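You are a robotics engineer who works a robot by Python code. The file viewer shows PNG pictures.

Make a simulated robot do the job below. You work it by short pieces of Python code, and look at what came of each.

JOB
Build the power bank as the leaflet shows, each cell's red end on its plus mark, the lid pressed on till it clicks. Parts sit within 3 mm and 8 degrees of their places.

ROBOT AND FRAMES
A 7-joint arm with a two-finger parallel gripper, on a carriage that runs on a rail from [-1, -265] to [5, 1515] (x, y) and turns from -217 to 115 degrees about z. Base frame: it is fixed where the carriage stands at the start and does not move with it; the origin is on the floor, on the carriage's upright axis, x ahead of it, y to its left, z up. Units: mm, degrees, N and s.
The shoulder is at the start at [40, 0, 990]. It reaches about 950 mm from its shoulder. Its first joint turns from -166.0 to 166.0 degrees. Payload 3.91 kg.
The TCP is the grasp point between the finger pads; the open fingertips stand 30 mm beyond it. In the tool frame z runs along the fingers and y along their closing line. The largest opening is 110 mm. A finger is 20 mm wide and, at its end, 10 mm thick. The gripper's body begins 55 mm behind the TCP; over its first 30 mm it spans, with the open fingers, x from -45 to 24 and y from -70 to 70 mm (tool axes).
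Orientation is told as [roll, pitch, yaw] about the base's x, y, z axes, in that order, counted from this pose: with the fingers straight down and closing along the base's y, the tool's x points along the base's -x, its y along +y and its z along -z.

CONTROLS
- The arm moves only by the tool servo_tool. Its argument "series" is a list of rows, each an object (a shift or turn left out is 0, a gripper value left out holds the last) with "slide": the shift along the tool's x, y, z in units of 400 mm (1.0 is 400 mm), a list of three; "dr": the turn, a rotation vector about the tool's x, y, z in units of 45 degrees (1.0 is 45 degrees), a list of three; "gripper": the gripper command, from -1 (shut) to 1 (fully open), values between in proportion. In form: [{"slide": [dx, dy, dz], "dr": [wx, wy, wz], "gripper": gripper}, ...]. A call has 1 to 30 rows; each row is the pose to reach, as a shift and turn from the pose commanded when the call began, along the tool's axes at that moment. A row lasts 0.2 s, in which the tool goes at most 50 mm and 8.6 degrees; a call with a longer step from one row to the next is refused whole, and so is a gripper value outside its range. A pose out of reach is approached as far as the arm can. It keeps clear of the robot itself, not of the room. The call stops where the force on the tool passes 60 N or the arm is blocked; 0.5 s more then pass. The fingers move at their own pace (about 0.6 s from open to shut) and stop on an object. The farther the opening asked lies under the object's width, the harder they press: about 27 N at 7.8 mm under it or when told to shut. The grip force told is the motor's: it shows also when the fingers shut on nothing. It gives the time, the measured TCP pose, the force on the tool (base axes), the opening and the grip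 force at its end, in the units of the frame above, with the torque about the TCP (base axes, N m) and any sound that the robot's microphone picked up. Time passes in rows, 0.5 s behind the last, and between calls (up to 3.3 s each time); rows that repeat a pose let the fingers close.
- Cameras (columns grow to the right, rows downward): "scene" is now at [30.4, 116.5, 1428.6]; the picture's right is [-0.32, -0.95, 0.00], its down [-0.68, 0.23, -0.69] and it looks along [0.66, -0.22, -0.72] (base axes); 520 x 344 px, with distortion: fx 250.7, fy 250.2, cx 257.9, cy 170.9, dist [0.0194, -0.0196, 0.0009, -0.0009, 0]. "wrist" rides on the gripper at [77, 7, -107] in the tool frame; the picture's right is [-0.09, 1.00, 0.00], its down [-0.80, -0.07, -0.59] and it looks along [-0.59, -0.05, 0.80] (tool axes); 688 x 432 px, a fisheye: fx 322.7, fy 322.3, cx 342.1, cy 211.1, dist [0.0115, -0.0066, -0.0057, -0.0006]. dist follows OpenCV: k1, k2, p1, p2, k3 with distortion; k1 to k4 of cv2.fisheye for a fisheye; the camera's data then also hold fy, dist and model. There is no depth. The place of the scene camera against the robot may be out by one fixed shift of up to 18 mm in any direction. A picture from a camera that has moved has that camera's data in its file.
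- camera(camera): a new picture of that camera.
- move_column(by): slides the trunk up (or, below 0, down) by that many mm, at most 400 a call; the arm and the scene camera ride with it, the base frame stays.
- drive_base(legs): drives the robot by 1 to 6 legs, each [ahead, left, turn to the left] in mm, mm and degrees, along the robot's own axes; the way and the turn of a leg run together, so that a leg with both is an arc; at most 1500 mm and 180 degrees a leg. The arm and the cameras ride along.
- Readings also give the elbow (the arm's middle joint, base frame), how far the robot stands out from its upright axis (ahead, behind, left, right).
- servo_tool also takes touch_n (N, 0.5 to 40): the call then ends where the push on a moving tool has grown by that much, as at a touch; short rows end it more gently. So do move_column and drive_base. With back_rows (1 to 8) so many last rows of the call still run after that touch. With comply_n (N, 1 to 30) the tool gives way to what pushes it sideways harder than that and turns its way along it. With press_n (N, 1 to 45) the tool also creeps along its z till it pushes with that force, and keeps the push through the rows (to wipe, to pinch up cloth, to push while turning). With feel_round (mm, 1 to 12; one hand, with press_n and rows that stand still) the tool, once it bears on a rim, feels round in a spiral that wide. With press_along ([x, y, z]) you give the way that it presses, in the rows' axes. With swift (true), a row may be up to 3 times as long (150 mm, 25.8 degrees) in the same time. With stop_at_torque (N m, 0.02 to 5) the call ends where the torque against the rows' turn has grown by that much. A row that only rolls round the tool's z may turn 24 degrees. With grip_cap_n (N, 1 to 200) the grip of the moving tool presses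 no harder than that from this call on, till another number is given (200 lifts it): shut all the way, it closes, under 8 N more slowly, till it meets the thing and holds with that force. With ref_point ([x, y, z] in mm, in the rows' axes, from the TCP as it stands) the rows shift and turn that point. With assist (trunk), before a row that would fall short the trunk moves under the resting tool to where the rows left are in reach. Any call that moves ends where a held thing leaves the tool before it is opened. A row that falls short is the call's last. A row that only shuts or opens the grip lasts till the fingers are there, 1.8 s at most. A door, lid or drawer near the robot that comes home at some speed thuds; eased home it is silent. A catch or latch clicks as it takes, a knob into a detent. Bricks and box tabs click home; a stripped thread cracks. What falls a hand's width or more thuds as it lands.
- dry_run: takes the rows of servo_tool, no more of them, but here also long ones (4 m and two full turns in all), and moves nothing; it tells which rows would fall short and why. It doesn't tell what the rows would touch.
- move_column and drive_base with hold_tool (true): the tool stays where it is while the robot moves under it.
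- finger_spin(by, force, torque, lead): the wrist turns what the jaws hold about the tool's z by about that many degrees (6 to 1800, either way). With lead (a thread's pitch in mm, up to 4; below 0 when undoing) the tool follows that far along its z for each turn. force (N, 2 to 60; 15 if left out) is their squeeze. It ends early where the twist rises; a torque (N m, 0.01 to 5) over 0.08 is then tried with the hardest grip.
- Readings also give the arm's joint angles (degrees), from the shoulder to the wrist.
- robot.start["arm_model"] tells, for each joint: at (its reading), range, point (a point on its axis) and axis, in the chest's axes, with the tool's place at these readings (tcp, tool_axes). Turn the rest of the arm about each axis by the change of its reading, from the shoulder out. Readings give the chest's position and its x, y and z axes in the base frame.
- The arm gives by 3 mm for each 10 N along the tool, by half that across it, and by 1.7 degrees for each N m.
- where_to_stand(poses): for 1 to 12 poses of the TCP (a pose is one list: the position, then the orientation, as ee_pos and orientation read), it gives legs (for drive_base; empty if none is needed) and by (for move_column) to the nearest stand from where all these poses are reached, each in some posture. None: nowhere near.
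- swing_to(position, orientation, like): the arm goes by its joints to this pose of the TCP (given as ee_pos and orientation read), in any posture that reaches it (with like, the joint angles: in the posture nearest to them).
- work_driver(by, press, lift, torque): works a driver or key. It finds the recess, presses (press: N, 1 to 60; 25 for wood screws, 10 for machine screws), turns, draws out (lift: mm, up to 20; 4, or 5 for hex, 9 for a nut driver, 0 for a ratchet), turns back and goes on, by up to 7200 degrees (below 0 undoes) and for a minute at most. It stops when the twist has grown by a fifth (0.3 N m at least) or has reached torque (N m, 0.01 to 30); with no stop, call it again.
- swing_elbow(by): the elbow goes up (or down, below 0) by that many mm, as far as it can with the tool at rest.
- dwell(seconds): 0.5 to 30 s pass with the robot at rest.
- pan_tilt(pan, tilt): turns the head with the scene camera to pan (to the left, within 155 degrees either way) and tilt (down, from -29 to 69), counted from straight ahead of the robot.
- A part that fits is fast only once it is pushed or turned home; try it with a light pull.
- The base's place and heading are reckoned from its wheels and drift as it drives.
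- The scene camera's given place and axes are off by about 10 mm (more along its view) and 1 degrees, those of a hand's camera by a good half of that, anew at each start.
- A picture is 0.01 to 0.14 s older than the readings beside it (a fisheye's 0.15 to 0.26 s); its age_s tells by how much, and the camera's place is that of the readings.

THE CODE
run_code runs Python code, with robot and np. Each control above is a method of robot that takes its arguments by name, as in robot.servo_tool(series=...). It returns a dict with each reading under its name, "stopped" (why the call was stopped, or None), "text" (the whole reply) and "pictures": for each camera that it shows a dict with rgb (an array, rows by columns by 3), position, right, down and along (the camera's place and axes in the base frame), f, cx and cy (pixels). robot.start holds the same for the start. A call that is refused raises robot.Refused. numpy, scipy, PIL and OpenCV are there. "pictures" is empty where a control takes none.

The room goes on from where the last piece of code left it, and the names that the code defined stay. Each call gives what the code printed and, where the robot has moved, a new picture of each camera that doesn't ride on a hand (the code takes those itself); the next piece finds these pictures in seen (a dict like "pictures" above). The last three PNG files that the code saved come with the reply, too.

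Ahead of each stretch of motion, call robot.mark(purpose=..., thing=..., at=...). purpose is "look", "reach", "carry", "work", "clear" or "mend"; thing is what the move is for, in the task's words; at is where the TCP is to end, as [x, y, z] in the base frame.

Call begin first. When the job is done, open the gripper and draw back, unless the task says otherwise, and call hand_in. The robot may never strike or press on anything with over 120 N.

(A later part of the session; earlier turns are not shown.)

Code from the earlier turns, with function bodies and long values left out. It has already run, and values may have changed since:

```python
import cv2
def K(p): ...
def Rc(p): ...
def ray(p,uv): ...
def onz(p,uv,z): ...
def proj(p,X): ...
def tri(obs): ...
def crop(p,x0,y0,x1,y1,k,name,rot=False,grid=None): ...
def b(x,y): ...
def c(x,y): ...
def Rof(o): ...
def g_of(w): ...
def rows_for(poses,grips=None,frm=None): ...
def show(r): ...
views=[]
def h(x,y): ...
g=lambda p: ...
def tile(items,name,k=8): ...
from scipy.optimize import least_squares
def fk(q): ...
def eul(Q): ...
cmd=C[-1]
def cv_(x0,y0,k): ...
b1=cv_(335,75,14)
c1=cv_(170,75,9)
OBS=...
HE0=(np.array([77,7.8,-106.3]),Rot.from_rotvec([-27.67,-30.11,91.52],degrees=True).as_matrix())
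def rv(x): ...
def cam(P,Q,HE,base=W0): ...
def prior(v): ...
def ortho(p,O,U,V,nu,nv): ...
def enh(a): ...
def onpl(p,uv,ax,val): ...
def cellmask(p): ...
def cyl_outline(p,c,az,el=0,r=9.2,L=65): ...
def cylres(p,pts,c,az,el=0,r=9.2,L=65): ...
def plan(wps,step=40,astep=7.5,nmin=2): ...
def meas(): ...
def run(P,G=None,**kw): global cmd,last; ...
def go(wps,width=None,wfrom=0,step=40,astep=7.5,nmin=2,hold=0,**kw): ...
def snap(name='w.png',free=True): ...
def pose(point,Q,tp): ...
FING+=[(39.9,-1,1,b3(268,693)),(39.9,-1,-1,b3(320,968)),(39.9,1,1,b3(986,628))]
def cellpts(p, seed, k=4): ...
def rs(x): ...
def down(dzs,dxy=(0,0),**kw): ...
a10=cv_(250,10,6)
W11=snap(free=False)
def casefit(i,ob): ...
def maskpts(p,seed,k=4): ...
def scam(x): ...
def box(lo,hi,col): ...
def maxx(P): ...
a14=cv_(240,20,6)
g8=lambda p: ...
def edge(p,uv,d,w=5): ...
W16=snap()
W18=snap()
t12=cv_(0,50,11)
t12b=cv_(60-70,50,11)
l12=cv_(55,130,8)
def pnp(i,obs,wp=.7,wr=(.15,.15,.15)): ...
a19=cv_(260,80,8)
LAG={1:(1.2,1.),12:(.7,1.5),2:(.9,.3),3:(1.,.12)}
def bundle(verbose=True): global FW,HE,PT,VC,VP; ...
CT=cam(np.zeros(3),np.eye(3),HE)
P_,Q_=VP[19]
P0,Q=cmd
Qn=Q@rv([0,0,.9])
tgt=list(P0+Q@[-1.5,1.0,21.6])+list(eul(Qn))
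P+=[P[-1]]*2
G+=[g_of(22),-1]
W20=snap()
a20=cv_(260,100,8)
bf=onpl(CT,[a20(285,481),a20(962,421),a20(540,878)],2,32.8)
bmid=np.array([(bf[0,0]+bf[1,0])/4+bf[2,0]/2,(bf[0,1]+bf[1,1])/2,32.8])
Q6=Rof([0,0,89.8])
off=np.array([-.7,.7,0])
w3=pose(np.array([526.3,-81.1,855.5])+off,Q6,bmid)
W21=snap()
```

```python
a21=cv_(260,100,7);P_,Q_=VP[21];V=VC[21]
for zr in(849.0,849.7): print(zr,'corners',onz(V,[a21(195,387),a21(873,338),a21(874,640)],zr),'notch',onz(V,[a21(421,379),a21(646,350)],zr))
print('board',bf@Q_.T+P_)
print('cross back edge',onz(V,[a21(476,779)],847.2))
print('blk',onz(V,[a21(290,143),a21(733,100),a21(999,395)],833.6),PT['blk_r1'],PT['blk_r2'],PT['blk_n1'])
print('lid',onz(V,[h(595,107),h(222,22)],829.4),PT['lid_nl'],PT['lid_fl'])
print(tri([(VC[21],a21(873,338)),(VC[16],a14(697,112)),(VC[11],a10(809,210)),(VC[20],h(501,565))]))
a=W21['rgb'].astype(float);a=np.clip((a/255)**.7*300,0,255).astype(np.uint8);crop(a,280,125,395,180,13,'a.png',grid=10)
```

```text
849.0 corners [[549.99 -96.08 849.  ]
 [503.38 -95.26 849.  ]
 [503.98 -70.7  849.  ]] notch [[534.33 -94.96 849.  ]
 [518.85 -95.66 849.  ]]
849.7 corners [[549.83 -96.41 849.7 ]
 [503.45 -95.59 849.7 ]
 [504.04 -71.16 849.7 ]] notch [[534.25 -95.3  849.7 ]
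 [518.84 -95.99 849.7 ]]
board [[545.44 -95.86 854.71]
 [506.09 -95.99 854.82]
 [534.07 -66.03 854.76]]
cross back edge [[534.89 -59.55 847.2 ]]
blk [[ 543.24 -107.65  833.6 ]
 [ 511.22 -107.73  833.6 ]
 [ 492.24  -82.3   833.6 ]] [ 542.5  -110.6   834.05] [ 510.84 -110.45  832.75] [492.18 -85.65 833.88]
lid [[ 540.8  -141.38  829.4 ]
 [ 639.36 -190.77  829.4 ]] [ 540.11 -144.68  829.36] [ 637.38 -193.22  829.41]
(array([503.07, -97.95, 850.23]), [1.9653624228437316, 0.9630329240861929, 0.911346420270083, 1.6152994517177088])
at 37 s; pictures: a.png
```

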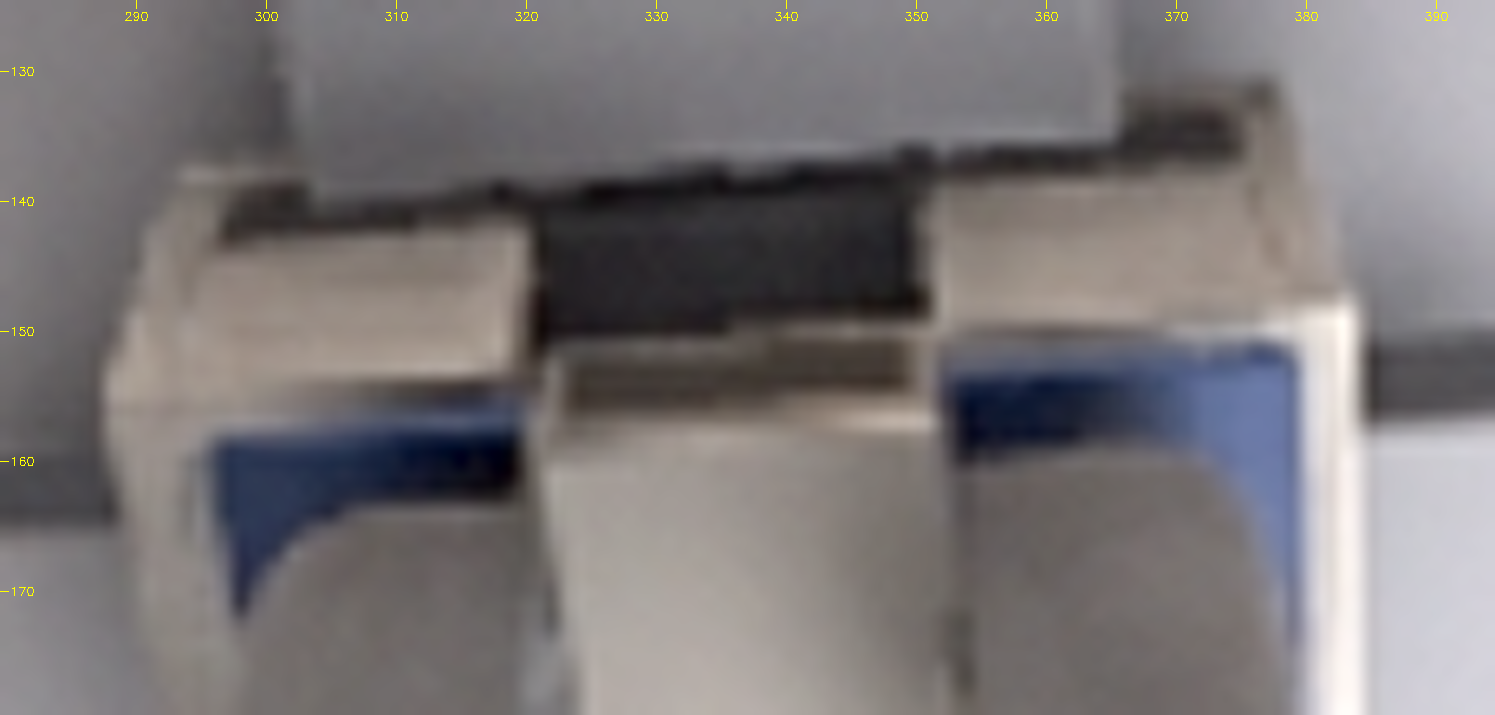

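```python
last=robot.dwell(seconds=0.5);show(last)
W22=snap();crop(W22,260,100,420,290,7,'a.png',grid=10)
def track(pa,pb,uv,win=15):
    pts=np.array(uv,np.float32).reshape(-1,1,2);n_,st,er=cv2.calcOpticalFlowPyrLK(g8(pa),g8(pb),pts,None,winSize=(win,win),maxLevel=2);return n_.reshape(-1,2)
uv=[a21(290,143),a21(733,100),a21(999,395),h(595,107),h(222,22)]
print(track(W21,W22,uv)-uv)
a=W22['rgb'].astype(float);a=np.clip((a/255)**.7*300,0,255).astype(np.uint8);crop(a,280,125,395,180,13,'b.png',grid=10)
```

```text
{'time_s': 37.3, 'ee_pos': [525.6, -84.0, 887.6], 'orientation': [0.3, -0.1, 90.1], 'contact_force': [-0.6, -0.2, 0.0], 'ft_torque': [0.02, 0.0, -0.03], 'grip_width': 12.9, 'grasp_force': 27.1, 'stopped': None}
  > mean force: [-0.33, -0.02, 0.21]
view 22 [525.6 -84.  887.6] [ 0.3 -0.1 90.1]
prior [525.79 -84.64 887.61] [ 0.16 -0.05 89.96]
[[ 0.85 -4.05]
 [ 1.39 -2.94]
 [ 1.15 -3.12]
 [ 1.   -3.66]
 [ 0.57 -3.3 ]]
at 37 s; pictures: scene, w.png, a.png, b.png
```

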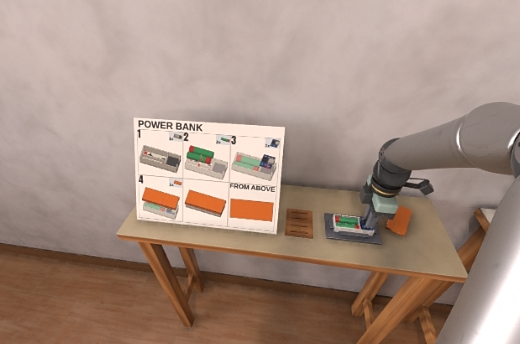

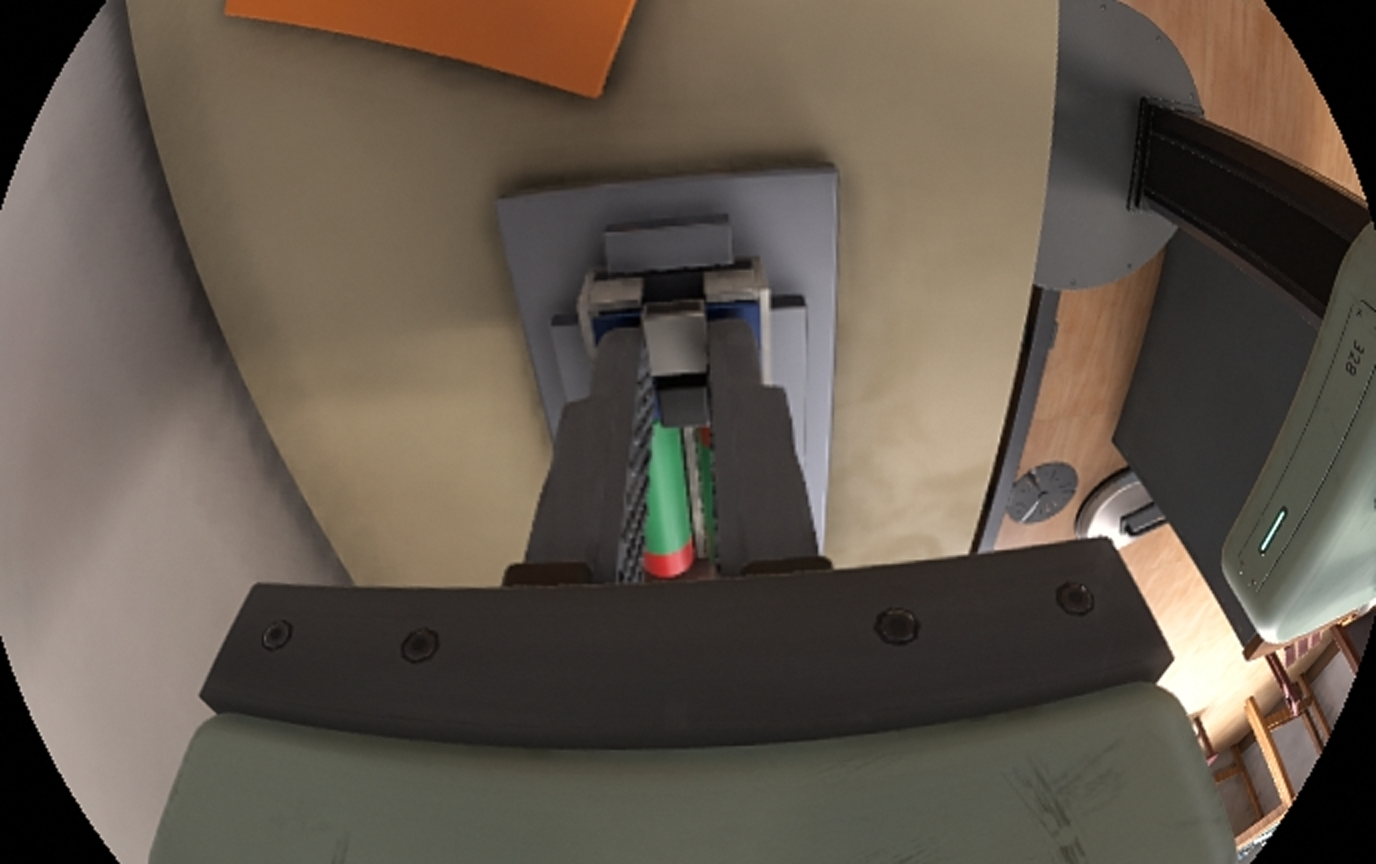

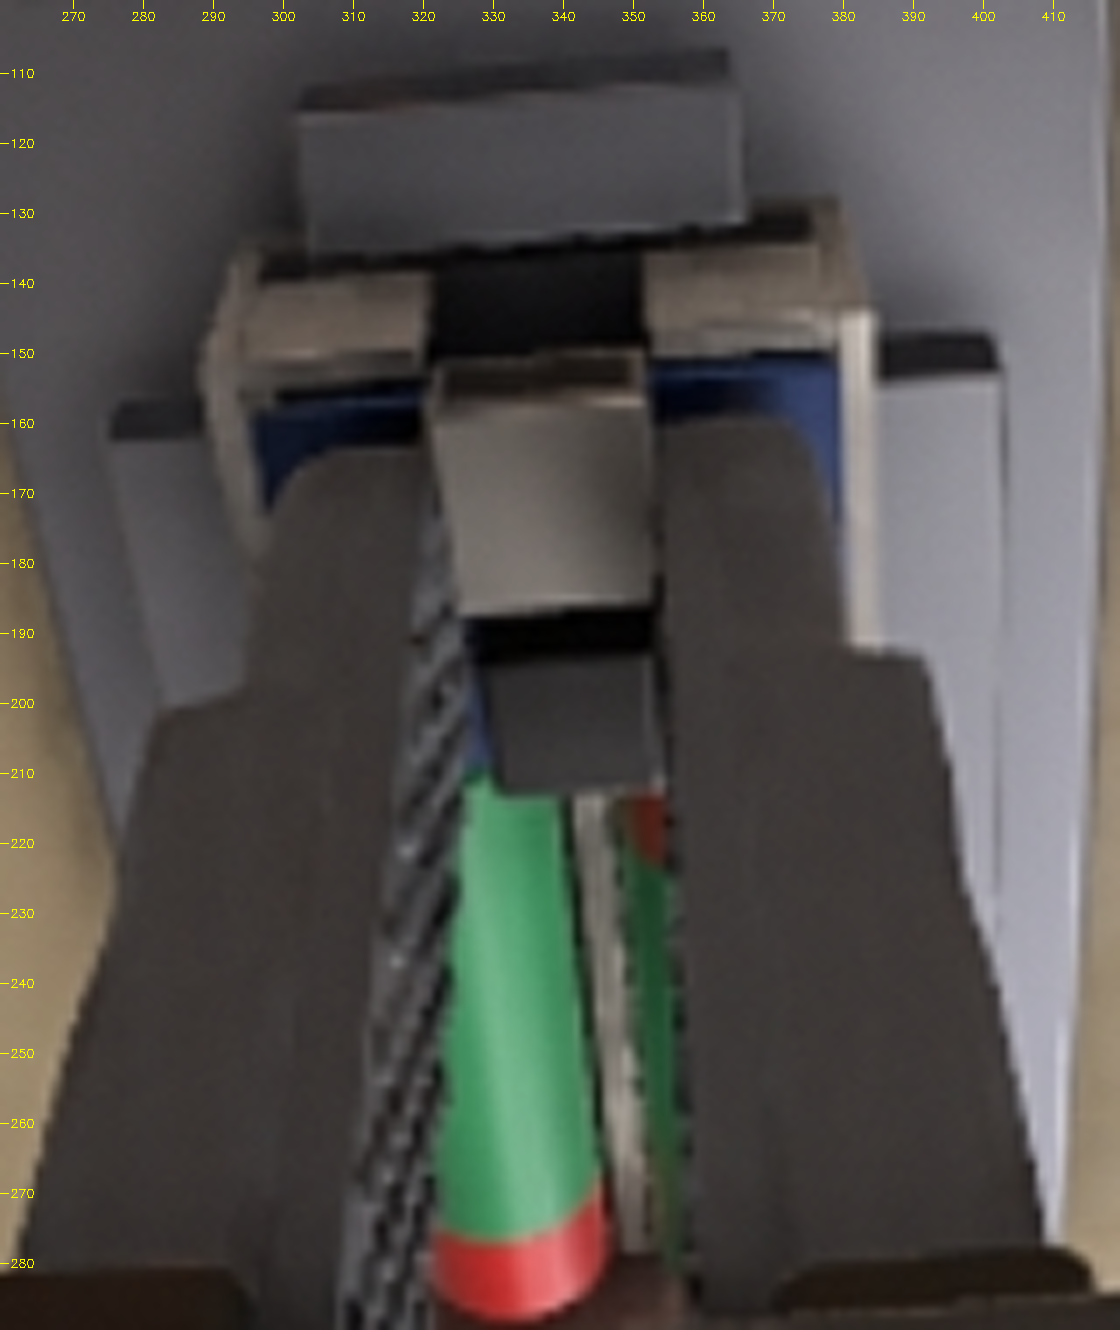

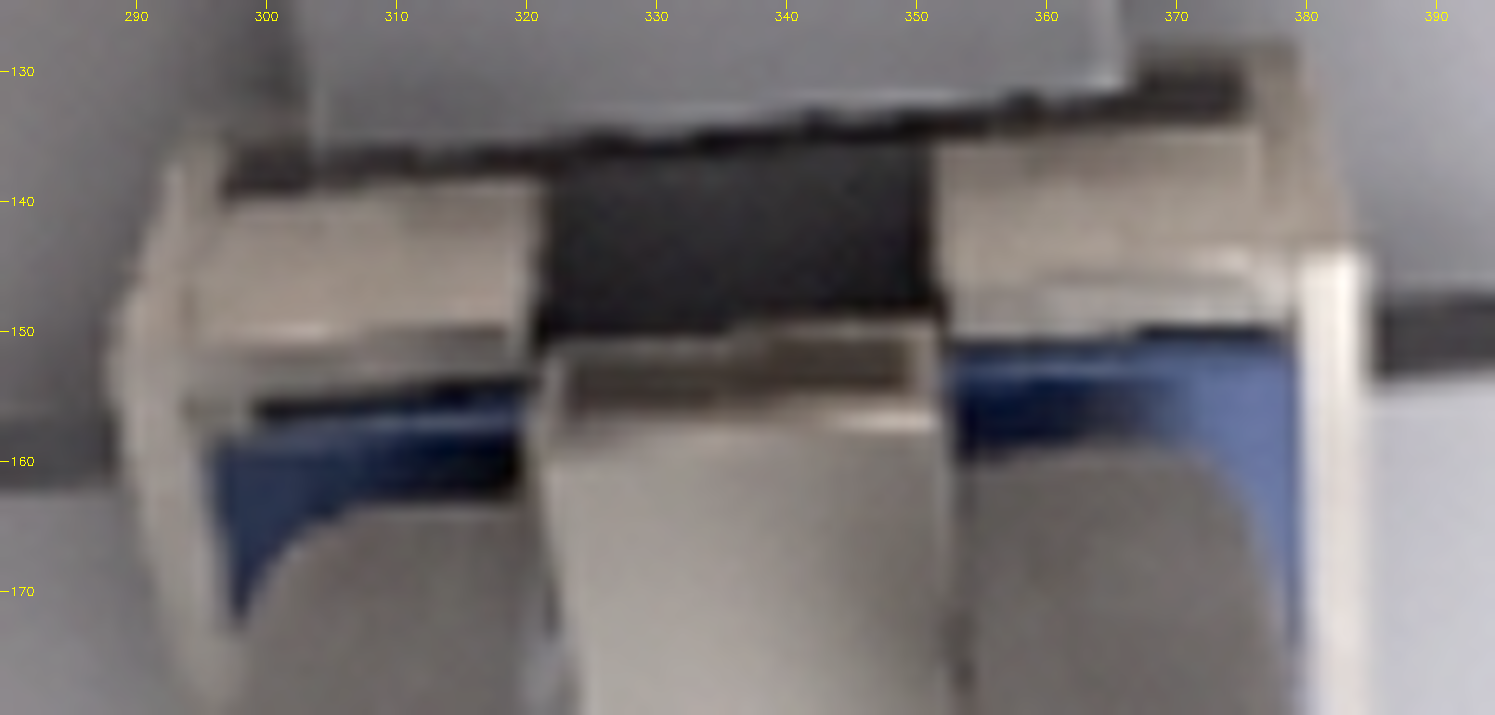

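```python
b22=cv_(280,125,13);P_,Q_=VP[22];V=VC[22]
for zr in(849.0,849.7): print(zr,'corners',onz(V,[b22(105,352),b22(1366,251),a21(880,640)],zr),'inner',onz(V,[b22(270,403),b22(500,380),b22(970,341),b22(1250,326)],zr),'notch',onz(V,[b22(525,360),b22(948,320)],zr))
print('board',bf@Q_.T+P_)
print('board low edge',onz(V,[b22(260,428),b22(1250,340)],853.2))
u2=track(W21,W22,uv)
print('blk',onz(V,u2[:3],833.6),'lid',onz(V,u2[3:],829.4))
print(tri([(VC[22],b22(1366,251)),(VC[16],a14(697,112)),(VC[11],a10(809,210)),(VC[20],h(501,565))]))
print('pocket, view 16',onz(VC[16],[edge(W16,a14(560,160),(0,1),2),edge(W16,a14(150,217),(0,1),2)],849.5),onz(VC[16],[edge(W16,a14(560,553),(0,1),2),edge(W16,a14(280,586),(0,1),2)],846.5))
print('pocket, view 11',onz(VC[11],[edge(W11,a10(680,252),(0,1),2),edge(W11,a10(290,283),(0,1),2)],849.5),onz(VC[11],[edge(W11,a10(690,649),(0,1),2),edge(W11,a10(400,662),(0,1),2)],846.5))
print('pocket, view 18',onz(VC[18],[edge(W18,a14(550,195),(0,1),2)],849.5),onz(VC[18],[edge(W18,a14(550,603),(0,1),2)],846.5))
```

```text
849.0 corners [[549.54 -97.79 849.  ]
 [503.09 -97.39 849.  ]
 [503.46 -70.7  849.  ]] inner [[543.74 -94.99 849.  ]
 [535.1  -95.02 849.  ]
 [517.75 -94.94 849.  ]
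 [507.46 -94.68 849.  ]] notch [[534.08 -95.74 849.  ]
 [518.48 -95.87 849.  ]]
849.7 corners [[549.37 -98.11 849.7 ]
 [503.16 -97.71 849.7 ]
 [503.52 -71.16 849.7 ]] inner [[543.61 -95.33 849.7 ]
 [535.01 -95.36 849.7 ]
 [517.74 -95.28 849.7 ]
 [507.51 -95.02 849.7 ]] notch [[533.99 -96.08 849.7 ]
 [518.48 -96.2  849.7 ]]
board [[545.4  -95.89 854.75]
 [506.04 -96.06 854.86]
 [534.   -66.07 854.8 ]]
board low edge [[543.46 -96.05 853.2 ]
 [507.78 -96.16 853.2 ]]
blk [[ 542.45 -109.8   833.6 ]
 [ 510.38 -109.3   833.6 ]
 [ 491.55  -84.2   833.6 ]] lid [[ 540.08 -143.16  829.4 ]
 [ 638.58 -192.45  829.4 ]]
(array([502.97, -98.36, 849.87]), [0.5664113506516882, 0.6611503297680935, 0.707358170690699, 1.4463497355721278])
pocket, view 16 [[512.94 -96.27 849.5 ]
 [541.01 -96.56 849.5 ]] [[516.34 -64.94 846.5 ]
 [537.92 -65.04 846.5 ]]
pocket, view 11 [[512.62 -95.97 849.5 ]
 [540.17 -96.37 849.5 ]] [[514.26 -64.75 846.5 ]
 [536.76 -64.89 846.5 ]]
pocket, view 18 [[511.96 -96.13 849.5 ]] [[515.5  -64.64 846.5 ]]
at 37 s; pictures: none, as the robot has not moved
```

```python
P0,Q=cmd;Qn=rv([0,0,-.6])@Q
run([(P0+[.4,1.2,-.7],Qn)]+[(P0+[.55,1.55,-d],Qn) for d in(1.8,3,4.3,5.6,7,8.6,10.5,12.5,14.3,15.7,16.8,17.8,18.8,19.8)],touch_n=3)
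last=robot.dwell(seconds=0.5);show(last)
W23=snap(free=False);crop(W23,260,100,420,290,7,'a.png',grid=10)
```

```text
{'time_s': 39.3, 'ee_pos': [526.9, -82.7, 880.5], 'orientation': [0.3, -0.1, 89.2], 'contact_force': [0.1, 0.6, 0.6], 'ft_torque': [0.01, -0.04, -0.02], 'grip_width': 12.9, 'grasp_force': 26.4, 'stopped': "stopped in row 8: the force on the tool changed by as much as was asked; the commanded pose now lies on the row's line, as far along as the tool got"}
  > joints allow a turn about the tool's z of: [320.0, -120.0]
  > stopped in row 8: the force on the tool changed by as much as was asked; the commanded pose now lies on the row's line, as far along as the tool got
cmd [526.88 -83.07 880.88] [ 0.26 -0.05 89.2 ] fk [526.86 -83.43 881.26] chest [0.6, 0.6, 990.0] elbow [239.9, -83.8, 1303.0]
{'time_s': 39.8, 'ee_pos': [526.9, -82.7, 880.5], 'orientation': [0.3, -0.1, 89.2], 'contact_force': [-0.3, 0.8, 0.7], 'ft_torque': [-0.02, -0.01, 0.0], 'grip_width': 12.9, 'grasp_force': 27.3, 'stopped': None}
  > mean force: [-0.06, 0.29, 0.6]
view 23 [526.9 -82.7 880.5] [ 0.3 -0.1 89.2]
prior [527.13 -83.15 880.43] [ 0.26 -0.09 89.18]
at 40 s; pictures: scene, w.png, a.png
```

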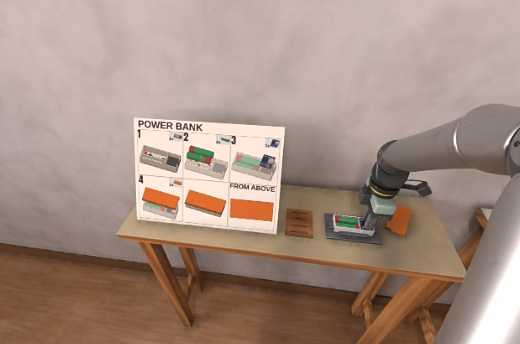

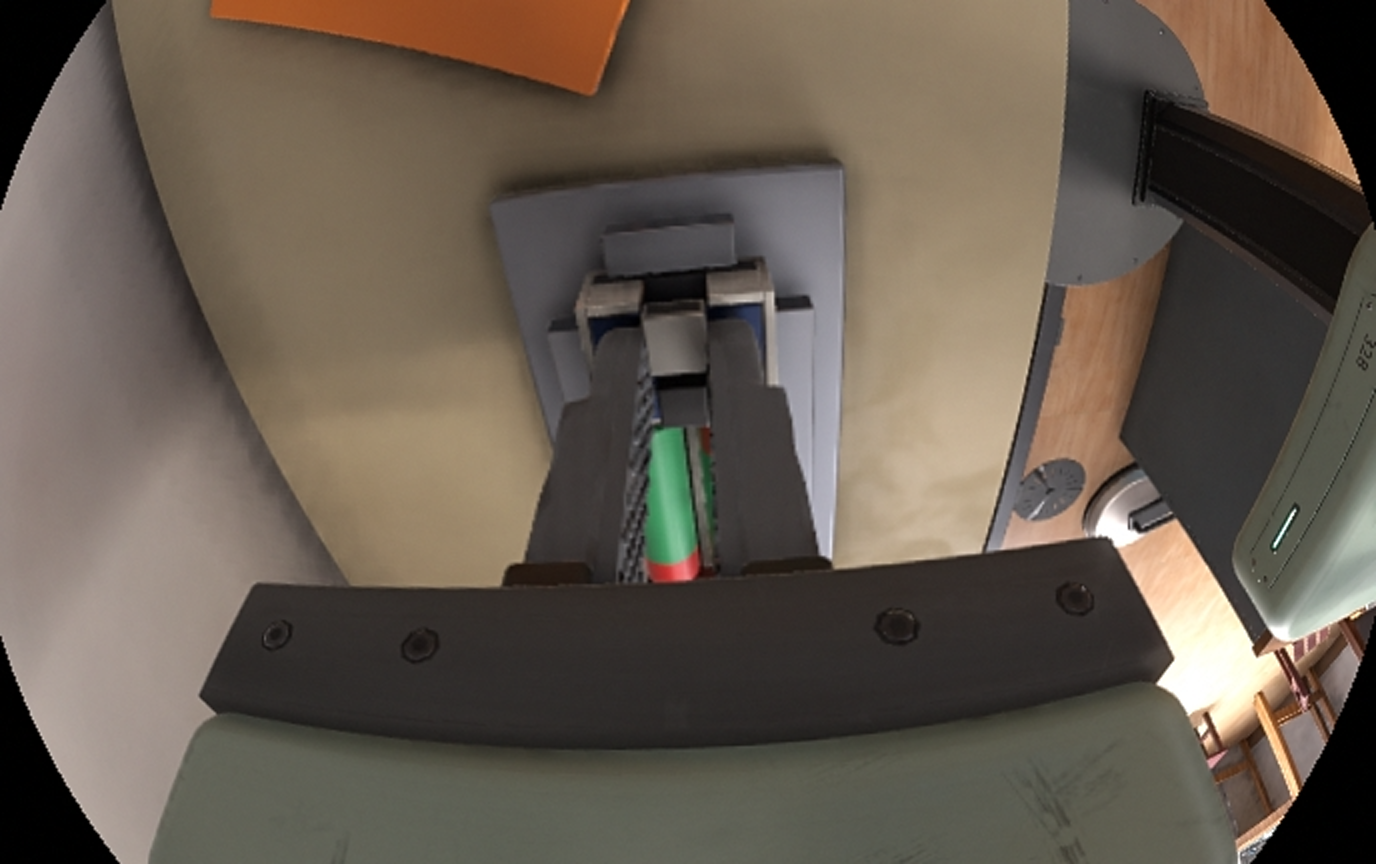

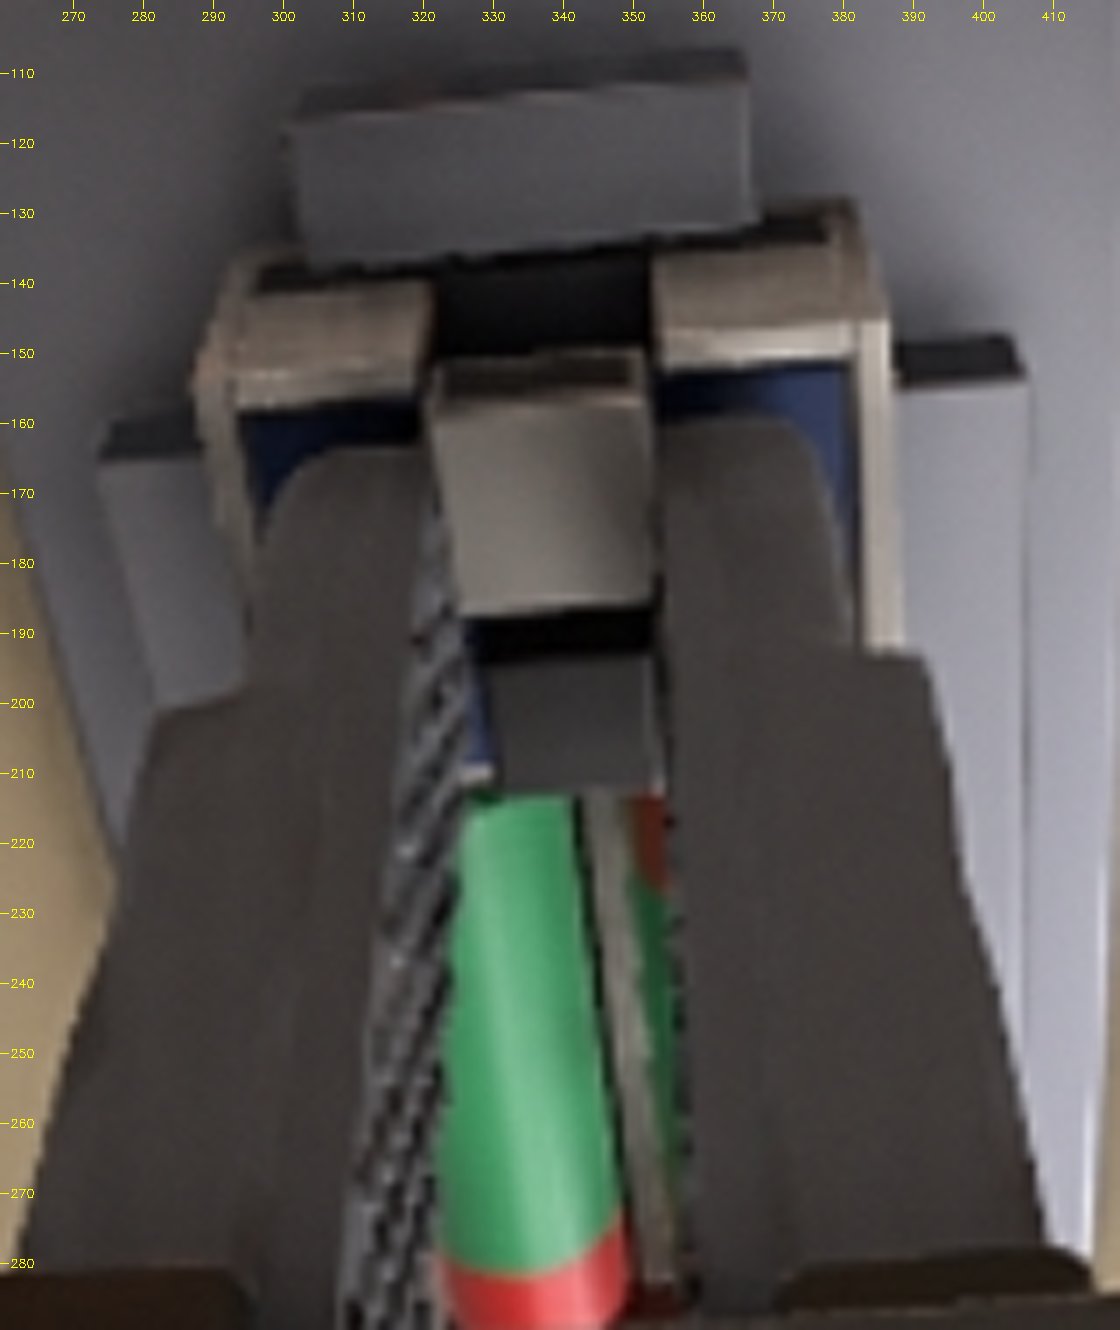

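```python
P_,Q_=VP[23];V=VC[23]
e=[edge(W23,a21(*u),(0,1),2) for u in((290,410),(380,402),(700,367),(800,361))]
for zr in(849.0,849.7): print(zr,'inner',onz(V,e,zr),'corners',onz(V,[a21(192,372),a21(890,317),a21(905,640),a21(869,640)],zr))
print('board',bf@Q_.T+P_)
print('cross back',onz(V,[a21(477,783)],846.2))
tile([(W20,315,195,40,30),(W23,315,195,40,30)],'a.png',k=18)
print(W20['rgb'][205:216,327:330].mean(1).round(),W23['rgb'][205:216,327:330].mean(1).round(),W22['rgb'][205:216,327:330].mean(1).round())
```

```text
849.0 inner [[543.33 -96.09 849.  ]
 [537.35 -96.   849.  ]
 [516.44 -95.87 849.  ]
 [509.93 -95.91 849.  ]] corners [[549.31 -99.41 849.  ]
 [503.96 -98.32 849.  ]
 [503.8  -73.39 849.  ]
 [506.34 -73.65 849.  ]]
849.7 inner [[543.19 -96.43 849.7 ]
 [537.24 -96.34 849.7 ]
 [516.44 -96.21 849.7 ]
 [509.97 -96.25 849.7 ]] corners [[549.14 -99.73 849.7 ]
 [504.03 -98.65 849.7 ]
 [503.87 -73.85 849.7 ]
 [506.39 -74.11 849.7 ]]
board [[546.52 -94.65 847.53]
 [507.16 -94.27 847.7 ]
 [535.53 -64.67 847.62]]
cross back [[535.57 -62.27 846.2 ]]
[[ 58.  61.  77.]
 [ 63.  66.  84.]
 [ 68.  72.  91.]
 [ 76.  78.  95.]
 [ 97.  95. 101.]
 [116. 109. 104.]
 [119. 109.  97.]
 [119. 109.  94.]
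 [120. 109.  94.]
 [120. 108.  93.]
 [123. 111.  94.]] [[ 53.  56.  73.]
 [ 56.  59.  78.]
 [ 55.  60.  80.]
 [ 57.  61.  80.]
 [107. 106. 118.]
 [135. 132. 134.]
 [ 96.  95.  91.]
 [ 50.  57.  47.]
 [ 25.  45.  30.]
 [ 31.  63.  42.]
 [ 60. 102.  75.]] [[ 50.  54.  72.]
 [ 55.  60.  81.]
 [ 56.  63.  85.]
 [ 54.  66.  83.]
 [ 47.  69.  72.]
 [ 42.  75.  62.]
 [ 53.  94.  71.]
 [ 78. 126.  95.]
 [ 94. 145. 112.]
 [ 90. 144. 110.]
 [ 90. 146. 110.]]
at 40 s; pictures: a.png
```

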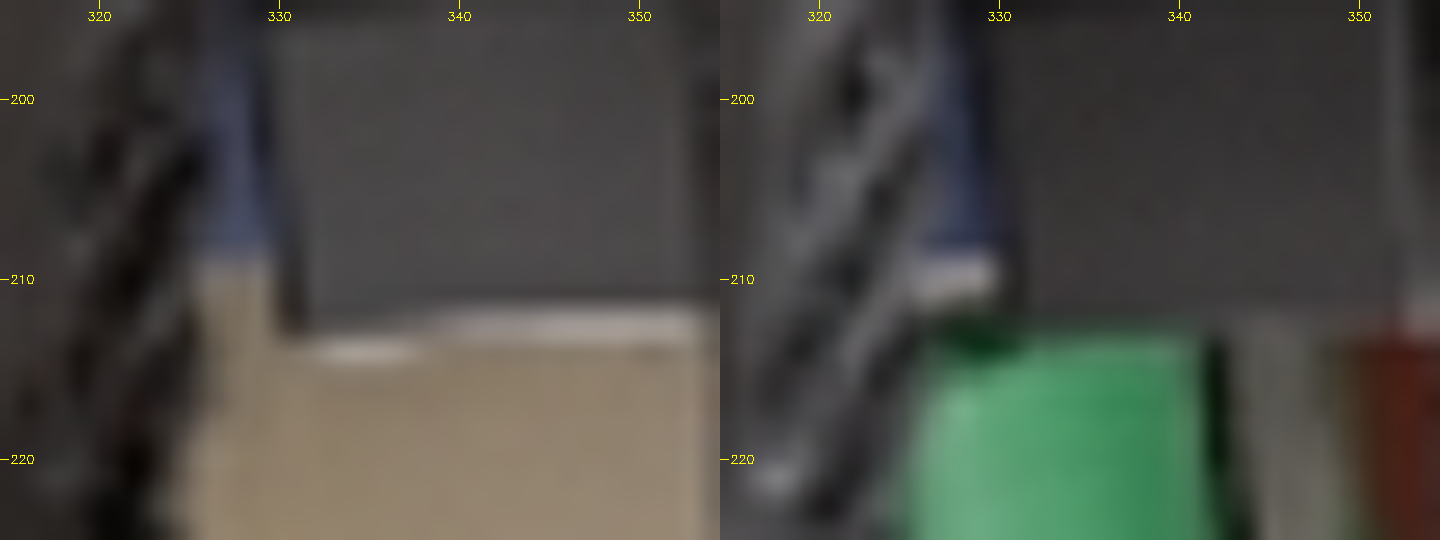

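```python
P0,Q=cmd
run([(P0+[-.15,-.8,.3],Q)]+[(P0+[-.15,-.8,-d],Q) for d in(.3,1.5,3,5,7,8.3,9.4,10.4,11.4,12.4,13.4)],touch_n=3)
W24=snap(free=False);crop(W24,260,100,420,290,7,'a.png',grid=10)
```

```text
{'time_s': 41.3, 'ee_pos': [525.7, -82.6, 879.7], 'orientation': [0.3, -0.1, 89.2], 'contact_force': [0.0, -0.7, 0.1], 'ft_torque': [0.04, -0.01, -0.01], 'grip_width': 12.9, 'grasp_force': 26.8, 'stopped': "stopped in row 5: the force on the tool changed by as much as was asked; the commanded pose now lies on the row's line, as far along as the tool got"}
  > joints allow a turn about the tool's z of: [320.0, -120.0]
  > stopped in row 5: the force on the tool changed by as much as was asked; the commanded pose now lies on the row's line, as far along as the tool got
cmd [526.1  -82.92 880.24] [ 0.26 -0.06 89.2 ] fk [526.5  -83.23 880.77] chest [0.6, 0.6, 990.0] elbow [239.9, -83.8, 1303.0]
view 24 [525.7 -82.6 879.7] [ 0.3 -0.1 89.2]
prior [525.8  -83.24 880.11] [ 0.28 -0.03 89.23]
at 41 s; pictures: scene, w.png, a.png
```

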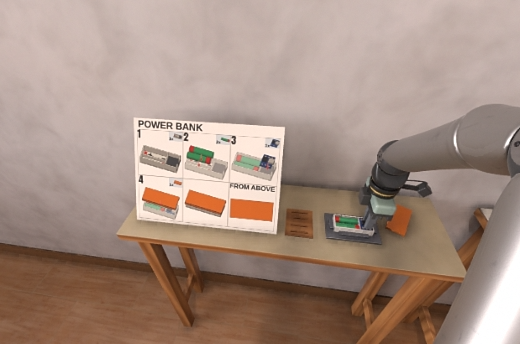

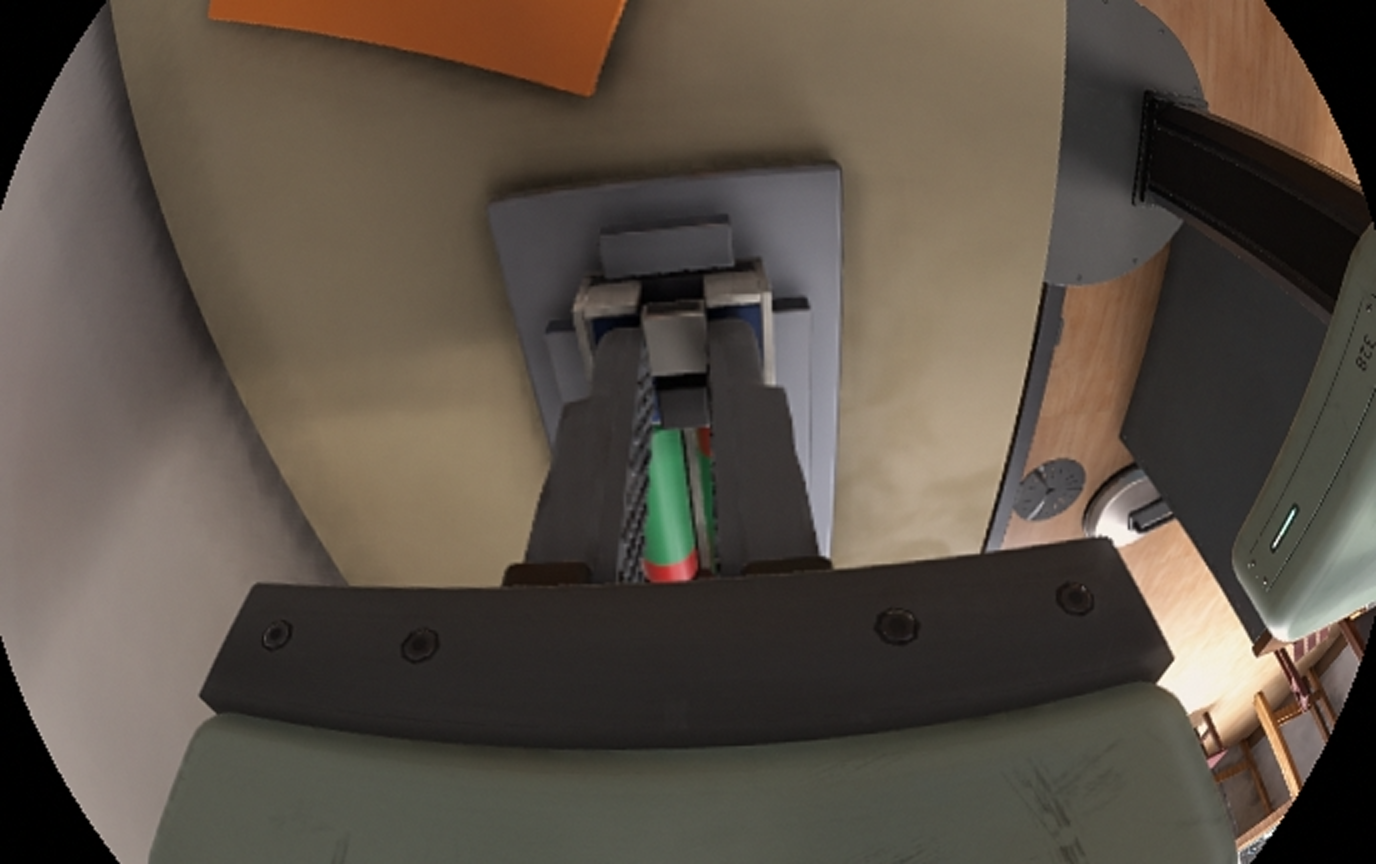

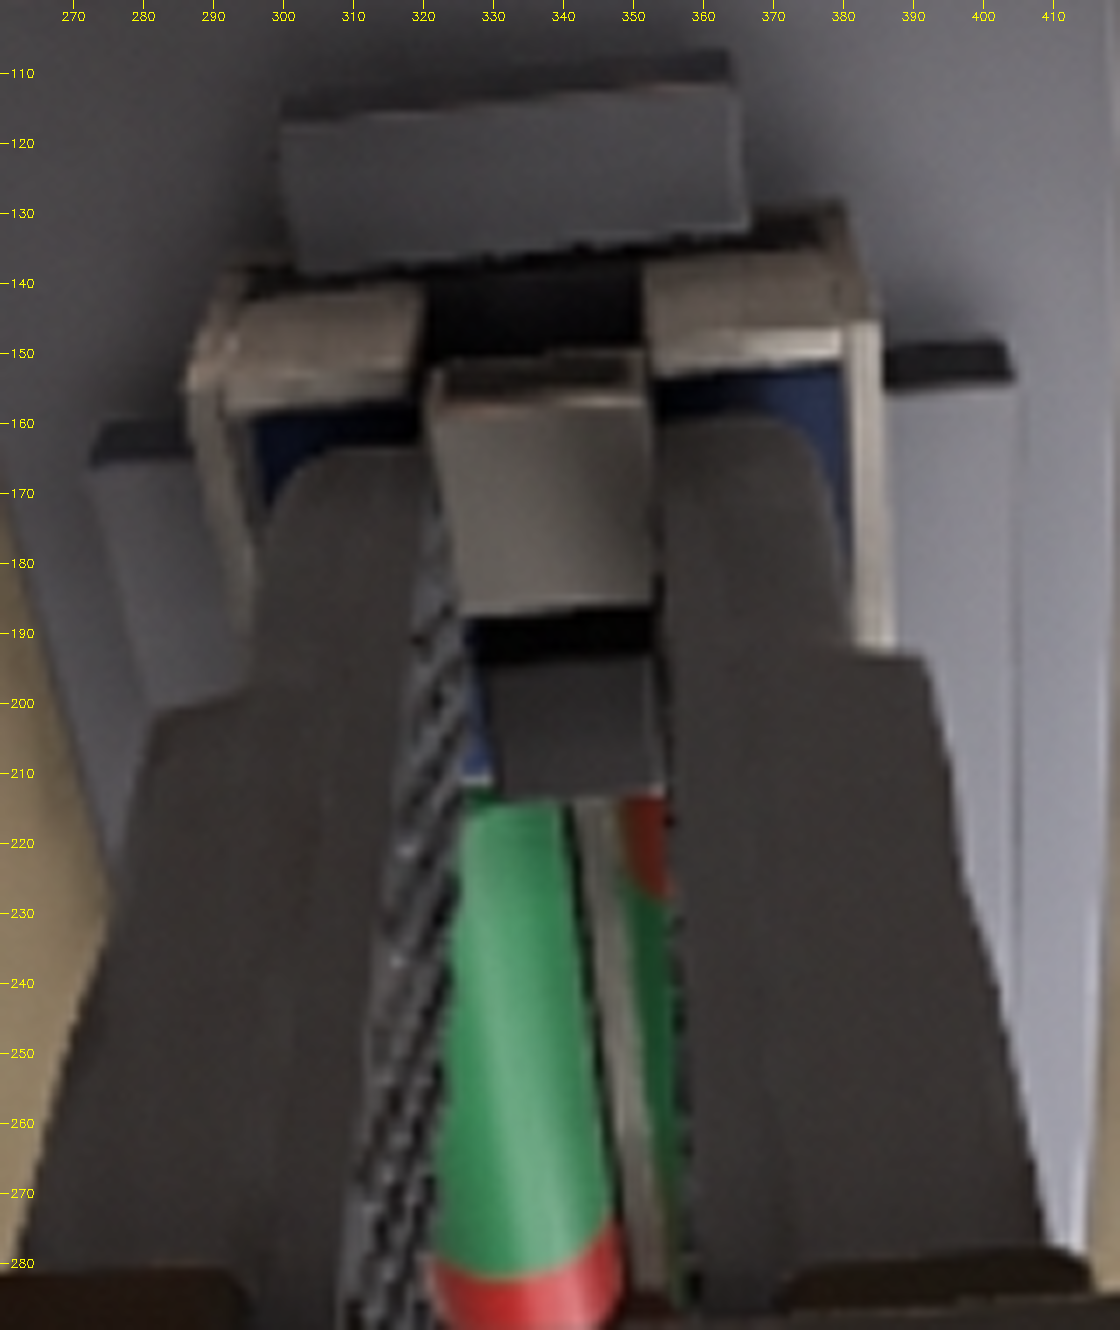

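```python
uv=[a21(290,122),a21(748,78),a21(1029,380),a21(890,317),h(593,97),h(210,17)]
print(track(W23,W24,uv)-uv)
P_,Q_=VP[24];V=VC[24]
e=[edge(W24,a21(*u),(0,1),2) for u in((290,412),(380,404),(700,372),(800,363))]
print('inner',onz(V,e,849.3),'board',bf@Q_.T+P_)
P0,Q=cmd
run([(P0+[.4,-1.0,.4],Q),(P0+[.5,-1.2,.3],Q)]+[(P0+[.5,-1.2,-d],Q) for d in(.5,1.7,3,5,7,8.3,9.4,10.4,11.4,12.4,13.4)],touch_n=3)
W25=snap(free=False);crop(W25,260,100,420,290,7,'a.png',grid=10)
```

```text
[[ -2.8    0.64]
 [  0.14   0.28]
 [ -0.81   0.72]
 [ -1.48   0.63]
 [ -1.72   0.02]
 [-39.2  -41.78]]
inner [[541.9  -96.4  849.3 ]
 [535.94 -96.32 849.3 ]
 [515.13 -96.14 849.3 ]
 [508.64 -96.25 849.3 ]] board [[545.19 -94.75 847.2 ]
 [505.83 -94.41 847.4 ]
 [534.17 -64.79 847.28]]
{'time_s': 44.4, 'ee_pos': [527.6, -84.3, 870.7], 'orientation': [0.3, -0.1, 89.2], 'contact_force': [-0.1, -0.6, 0.1], 'ft_torque': [-0.01, -0.03, -0.02], 'grip_width': 12.9, 'grasp_force': 27.4, 'stopped': "stopped in row 13: the force on the tool changed by as much as was asked; the commanded pose now lies on the row's line, as far along as the tool got"}
  > joints allow a turn about the tool's z of: [320.0, -120.0]
  > stopped in row 13: the force on the tool changed by as much as was asked; the commanded pose now lies on the row's line, as far along as the tool got
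cmd [527.5  -84.55 870.7 ] [ 0.29 -0.07 89.21] fk [527.41 -84.8  870.7 ] chest [0.6, 0.6, 990.0] elbow [242.5, -85.5, 1299.6]
view 25 [527.6 -84.3 870.7] [ 0.3 -0.1 89.2]
prior [527.98 -85.33 870.92] [ 0.26 -0.04 89.21]
at 44 s; pictures: scene, w.png, a.png
```

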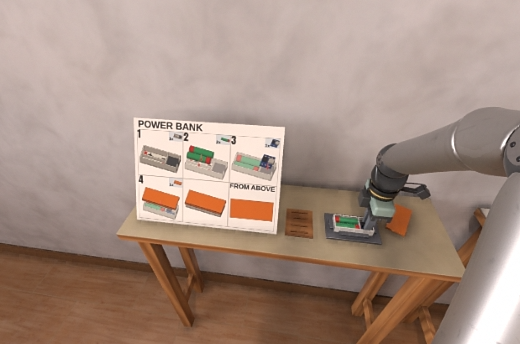

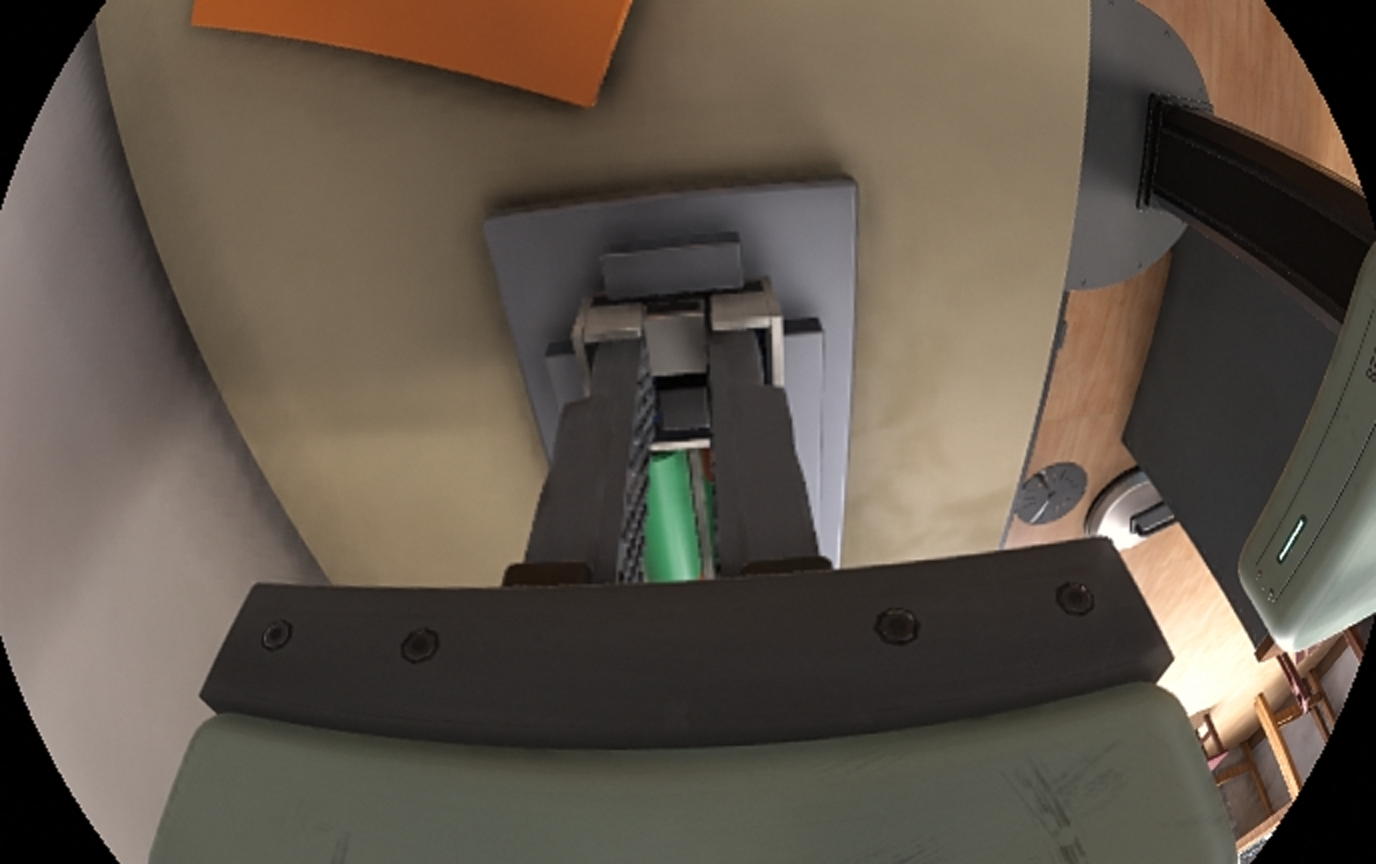

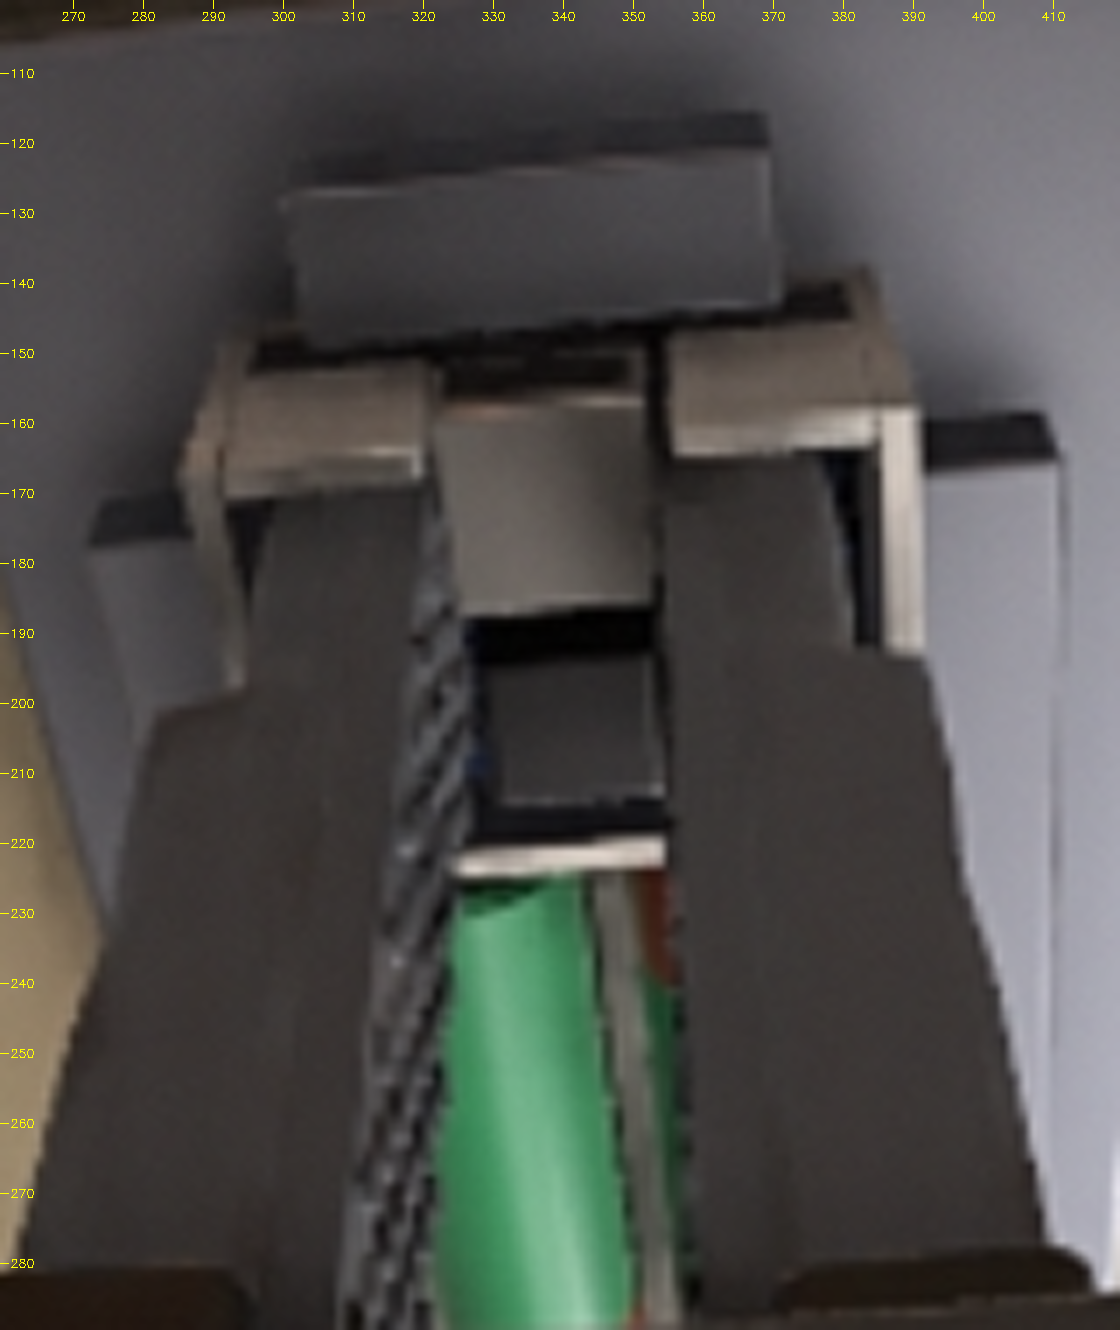

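```python
P0,Q=cmd
robot.mark(purpose='clear',thing='board',at=[round(float(v)) for v in P0+[0,0,26]])
run([(P0+[-.3,0,0],Q),(P0+[-.3,0,0],Q),(P0+[-.3,0,0],Q)]+[(P0+[-.4,.3,d],Q) for d in(3,10,19,26)],[g_of(17)]*7)
W26=snap();crop(W26,260,80,420,290,7,'a.png',grid=10)
```

```text
{'time_s': 46.3, 'ee_pos': [527.3, -84.5, 897.5], 'orientation': [0.2, -0.1, 89.2], 'contact_force': [-0.2, 0.9, 0.2], 'ft_torque': [0.0, -0.04, -0.01], 'grip_width': 17.2, 'grasp_force': 0.0, 'stopped': None}
  > joints allow a turn about the tool's z of: [320.0, -120.0]
cmd [527.1  -84.25 896.7 ] [ 0.29 -0.07 89.21] fk [526.7  -83.9  897.73] chest [0.5, 0.6, 990.0] elbow [230.4, -86.2, 1309.1]
view 26 [527.3 -84.5 897.5] [ 0.2 -0.1 89.2]
prior [527.01 -84.54 897.05] [ 0.22 -0.05 89.21]
at 46 s; pictures: scene, w.png, a.png
```

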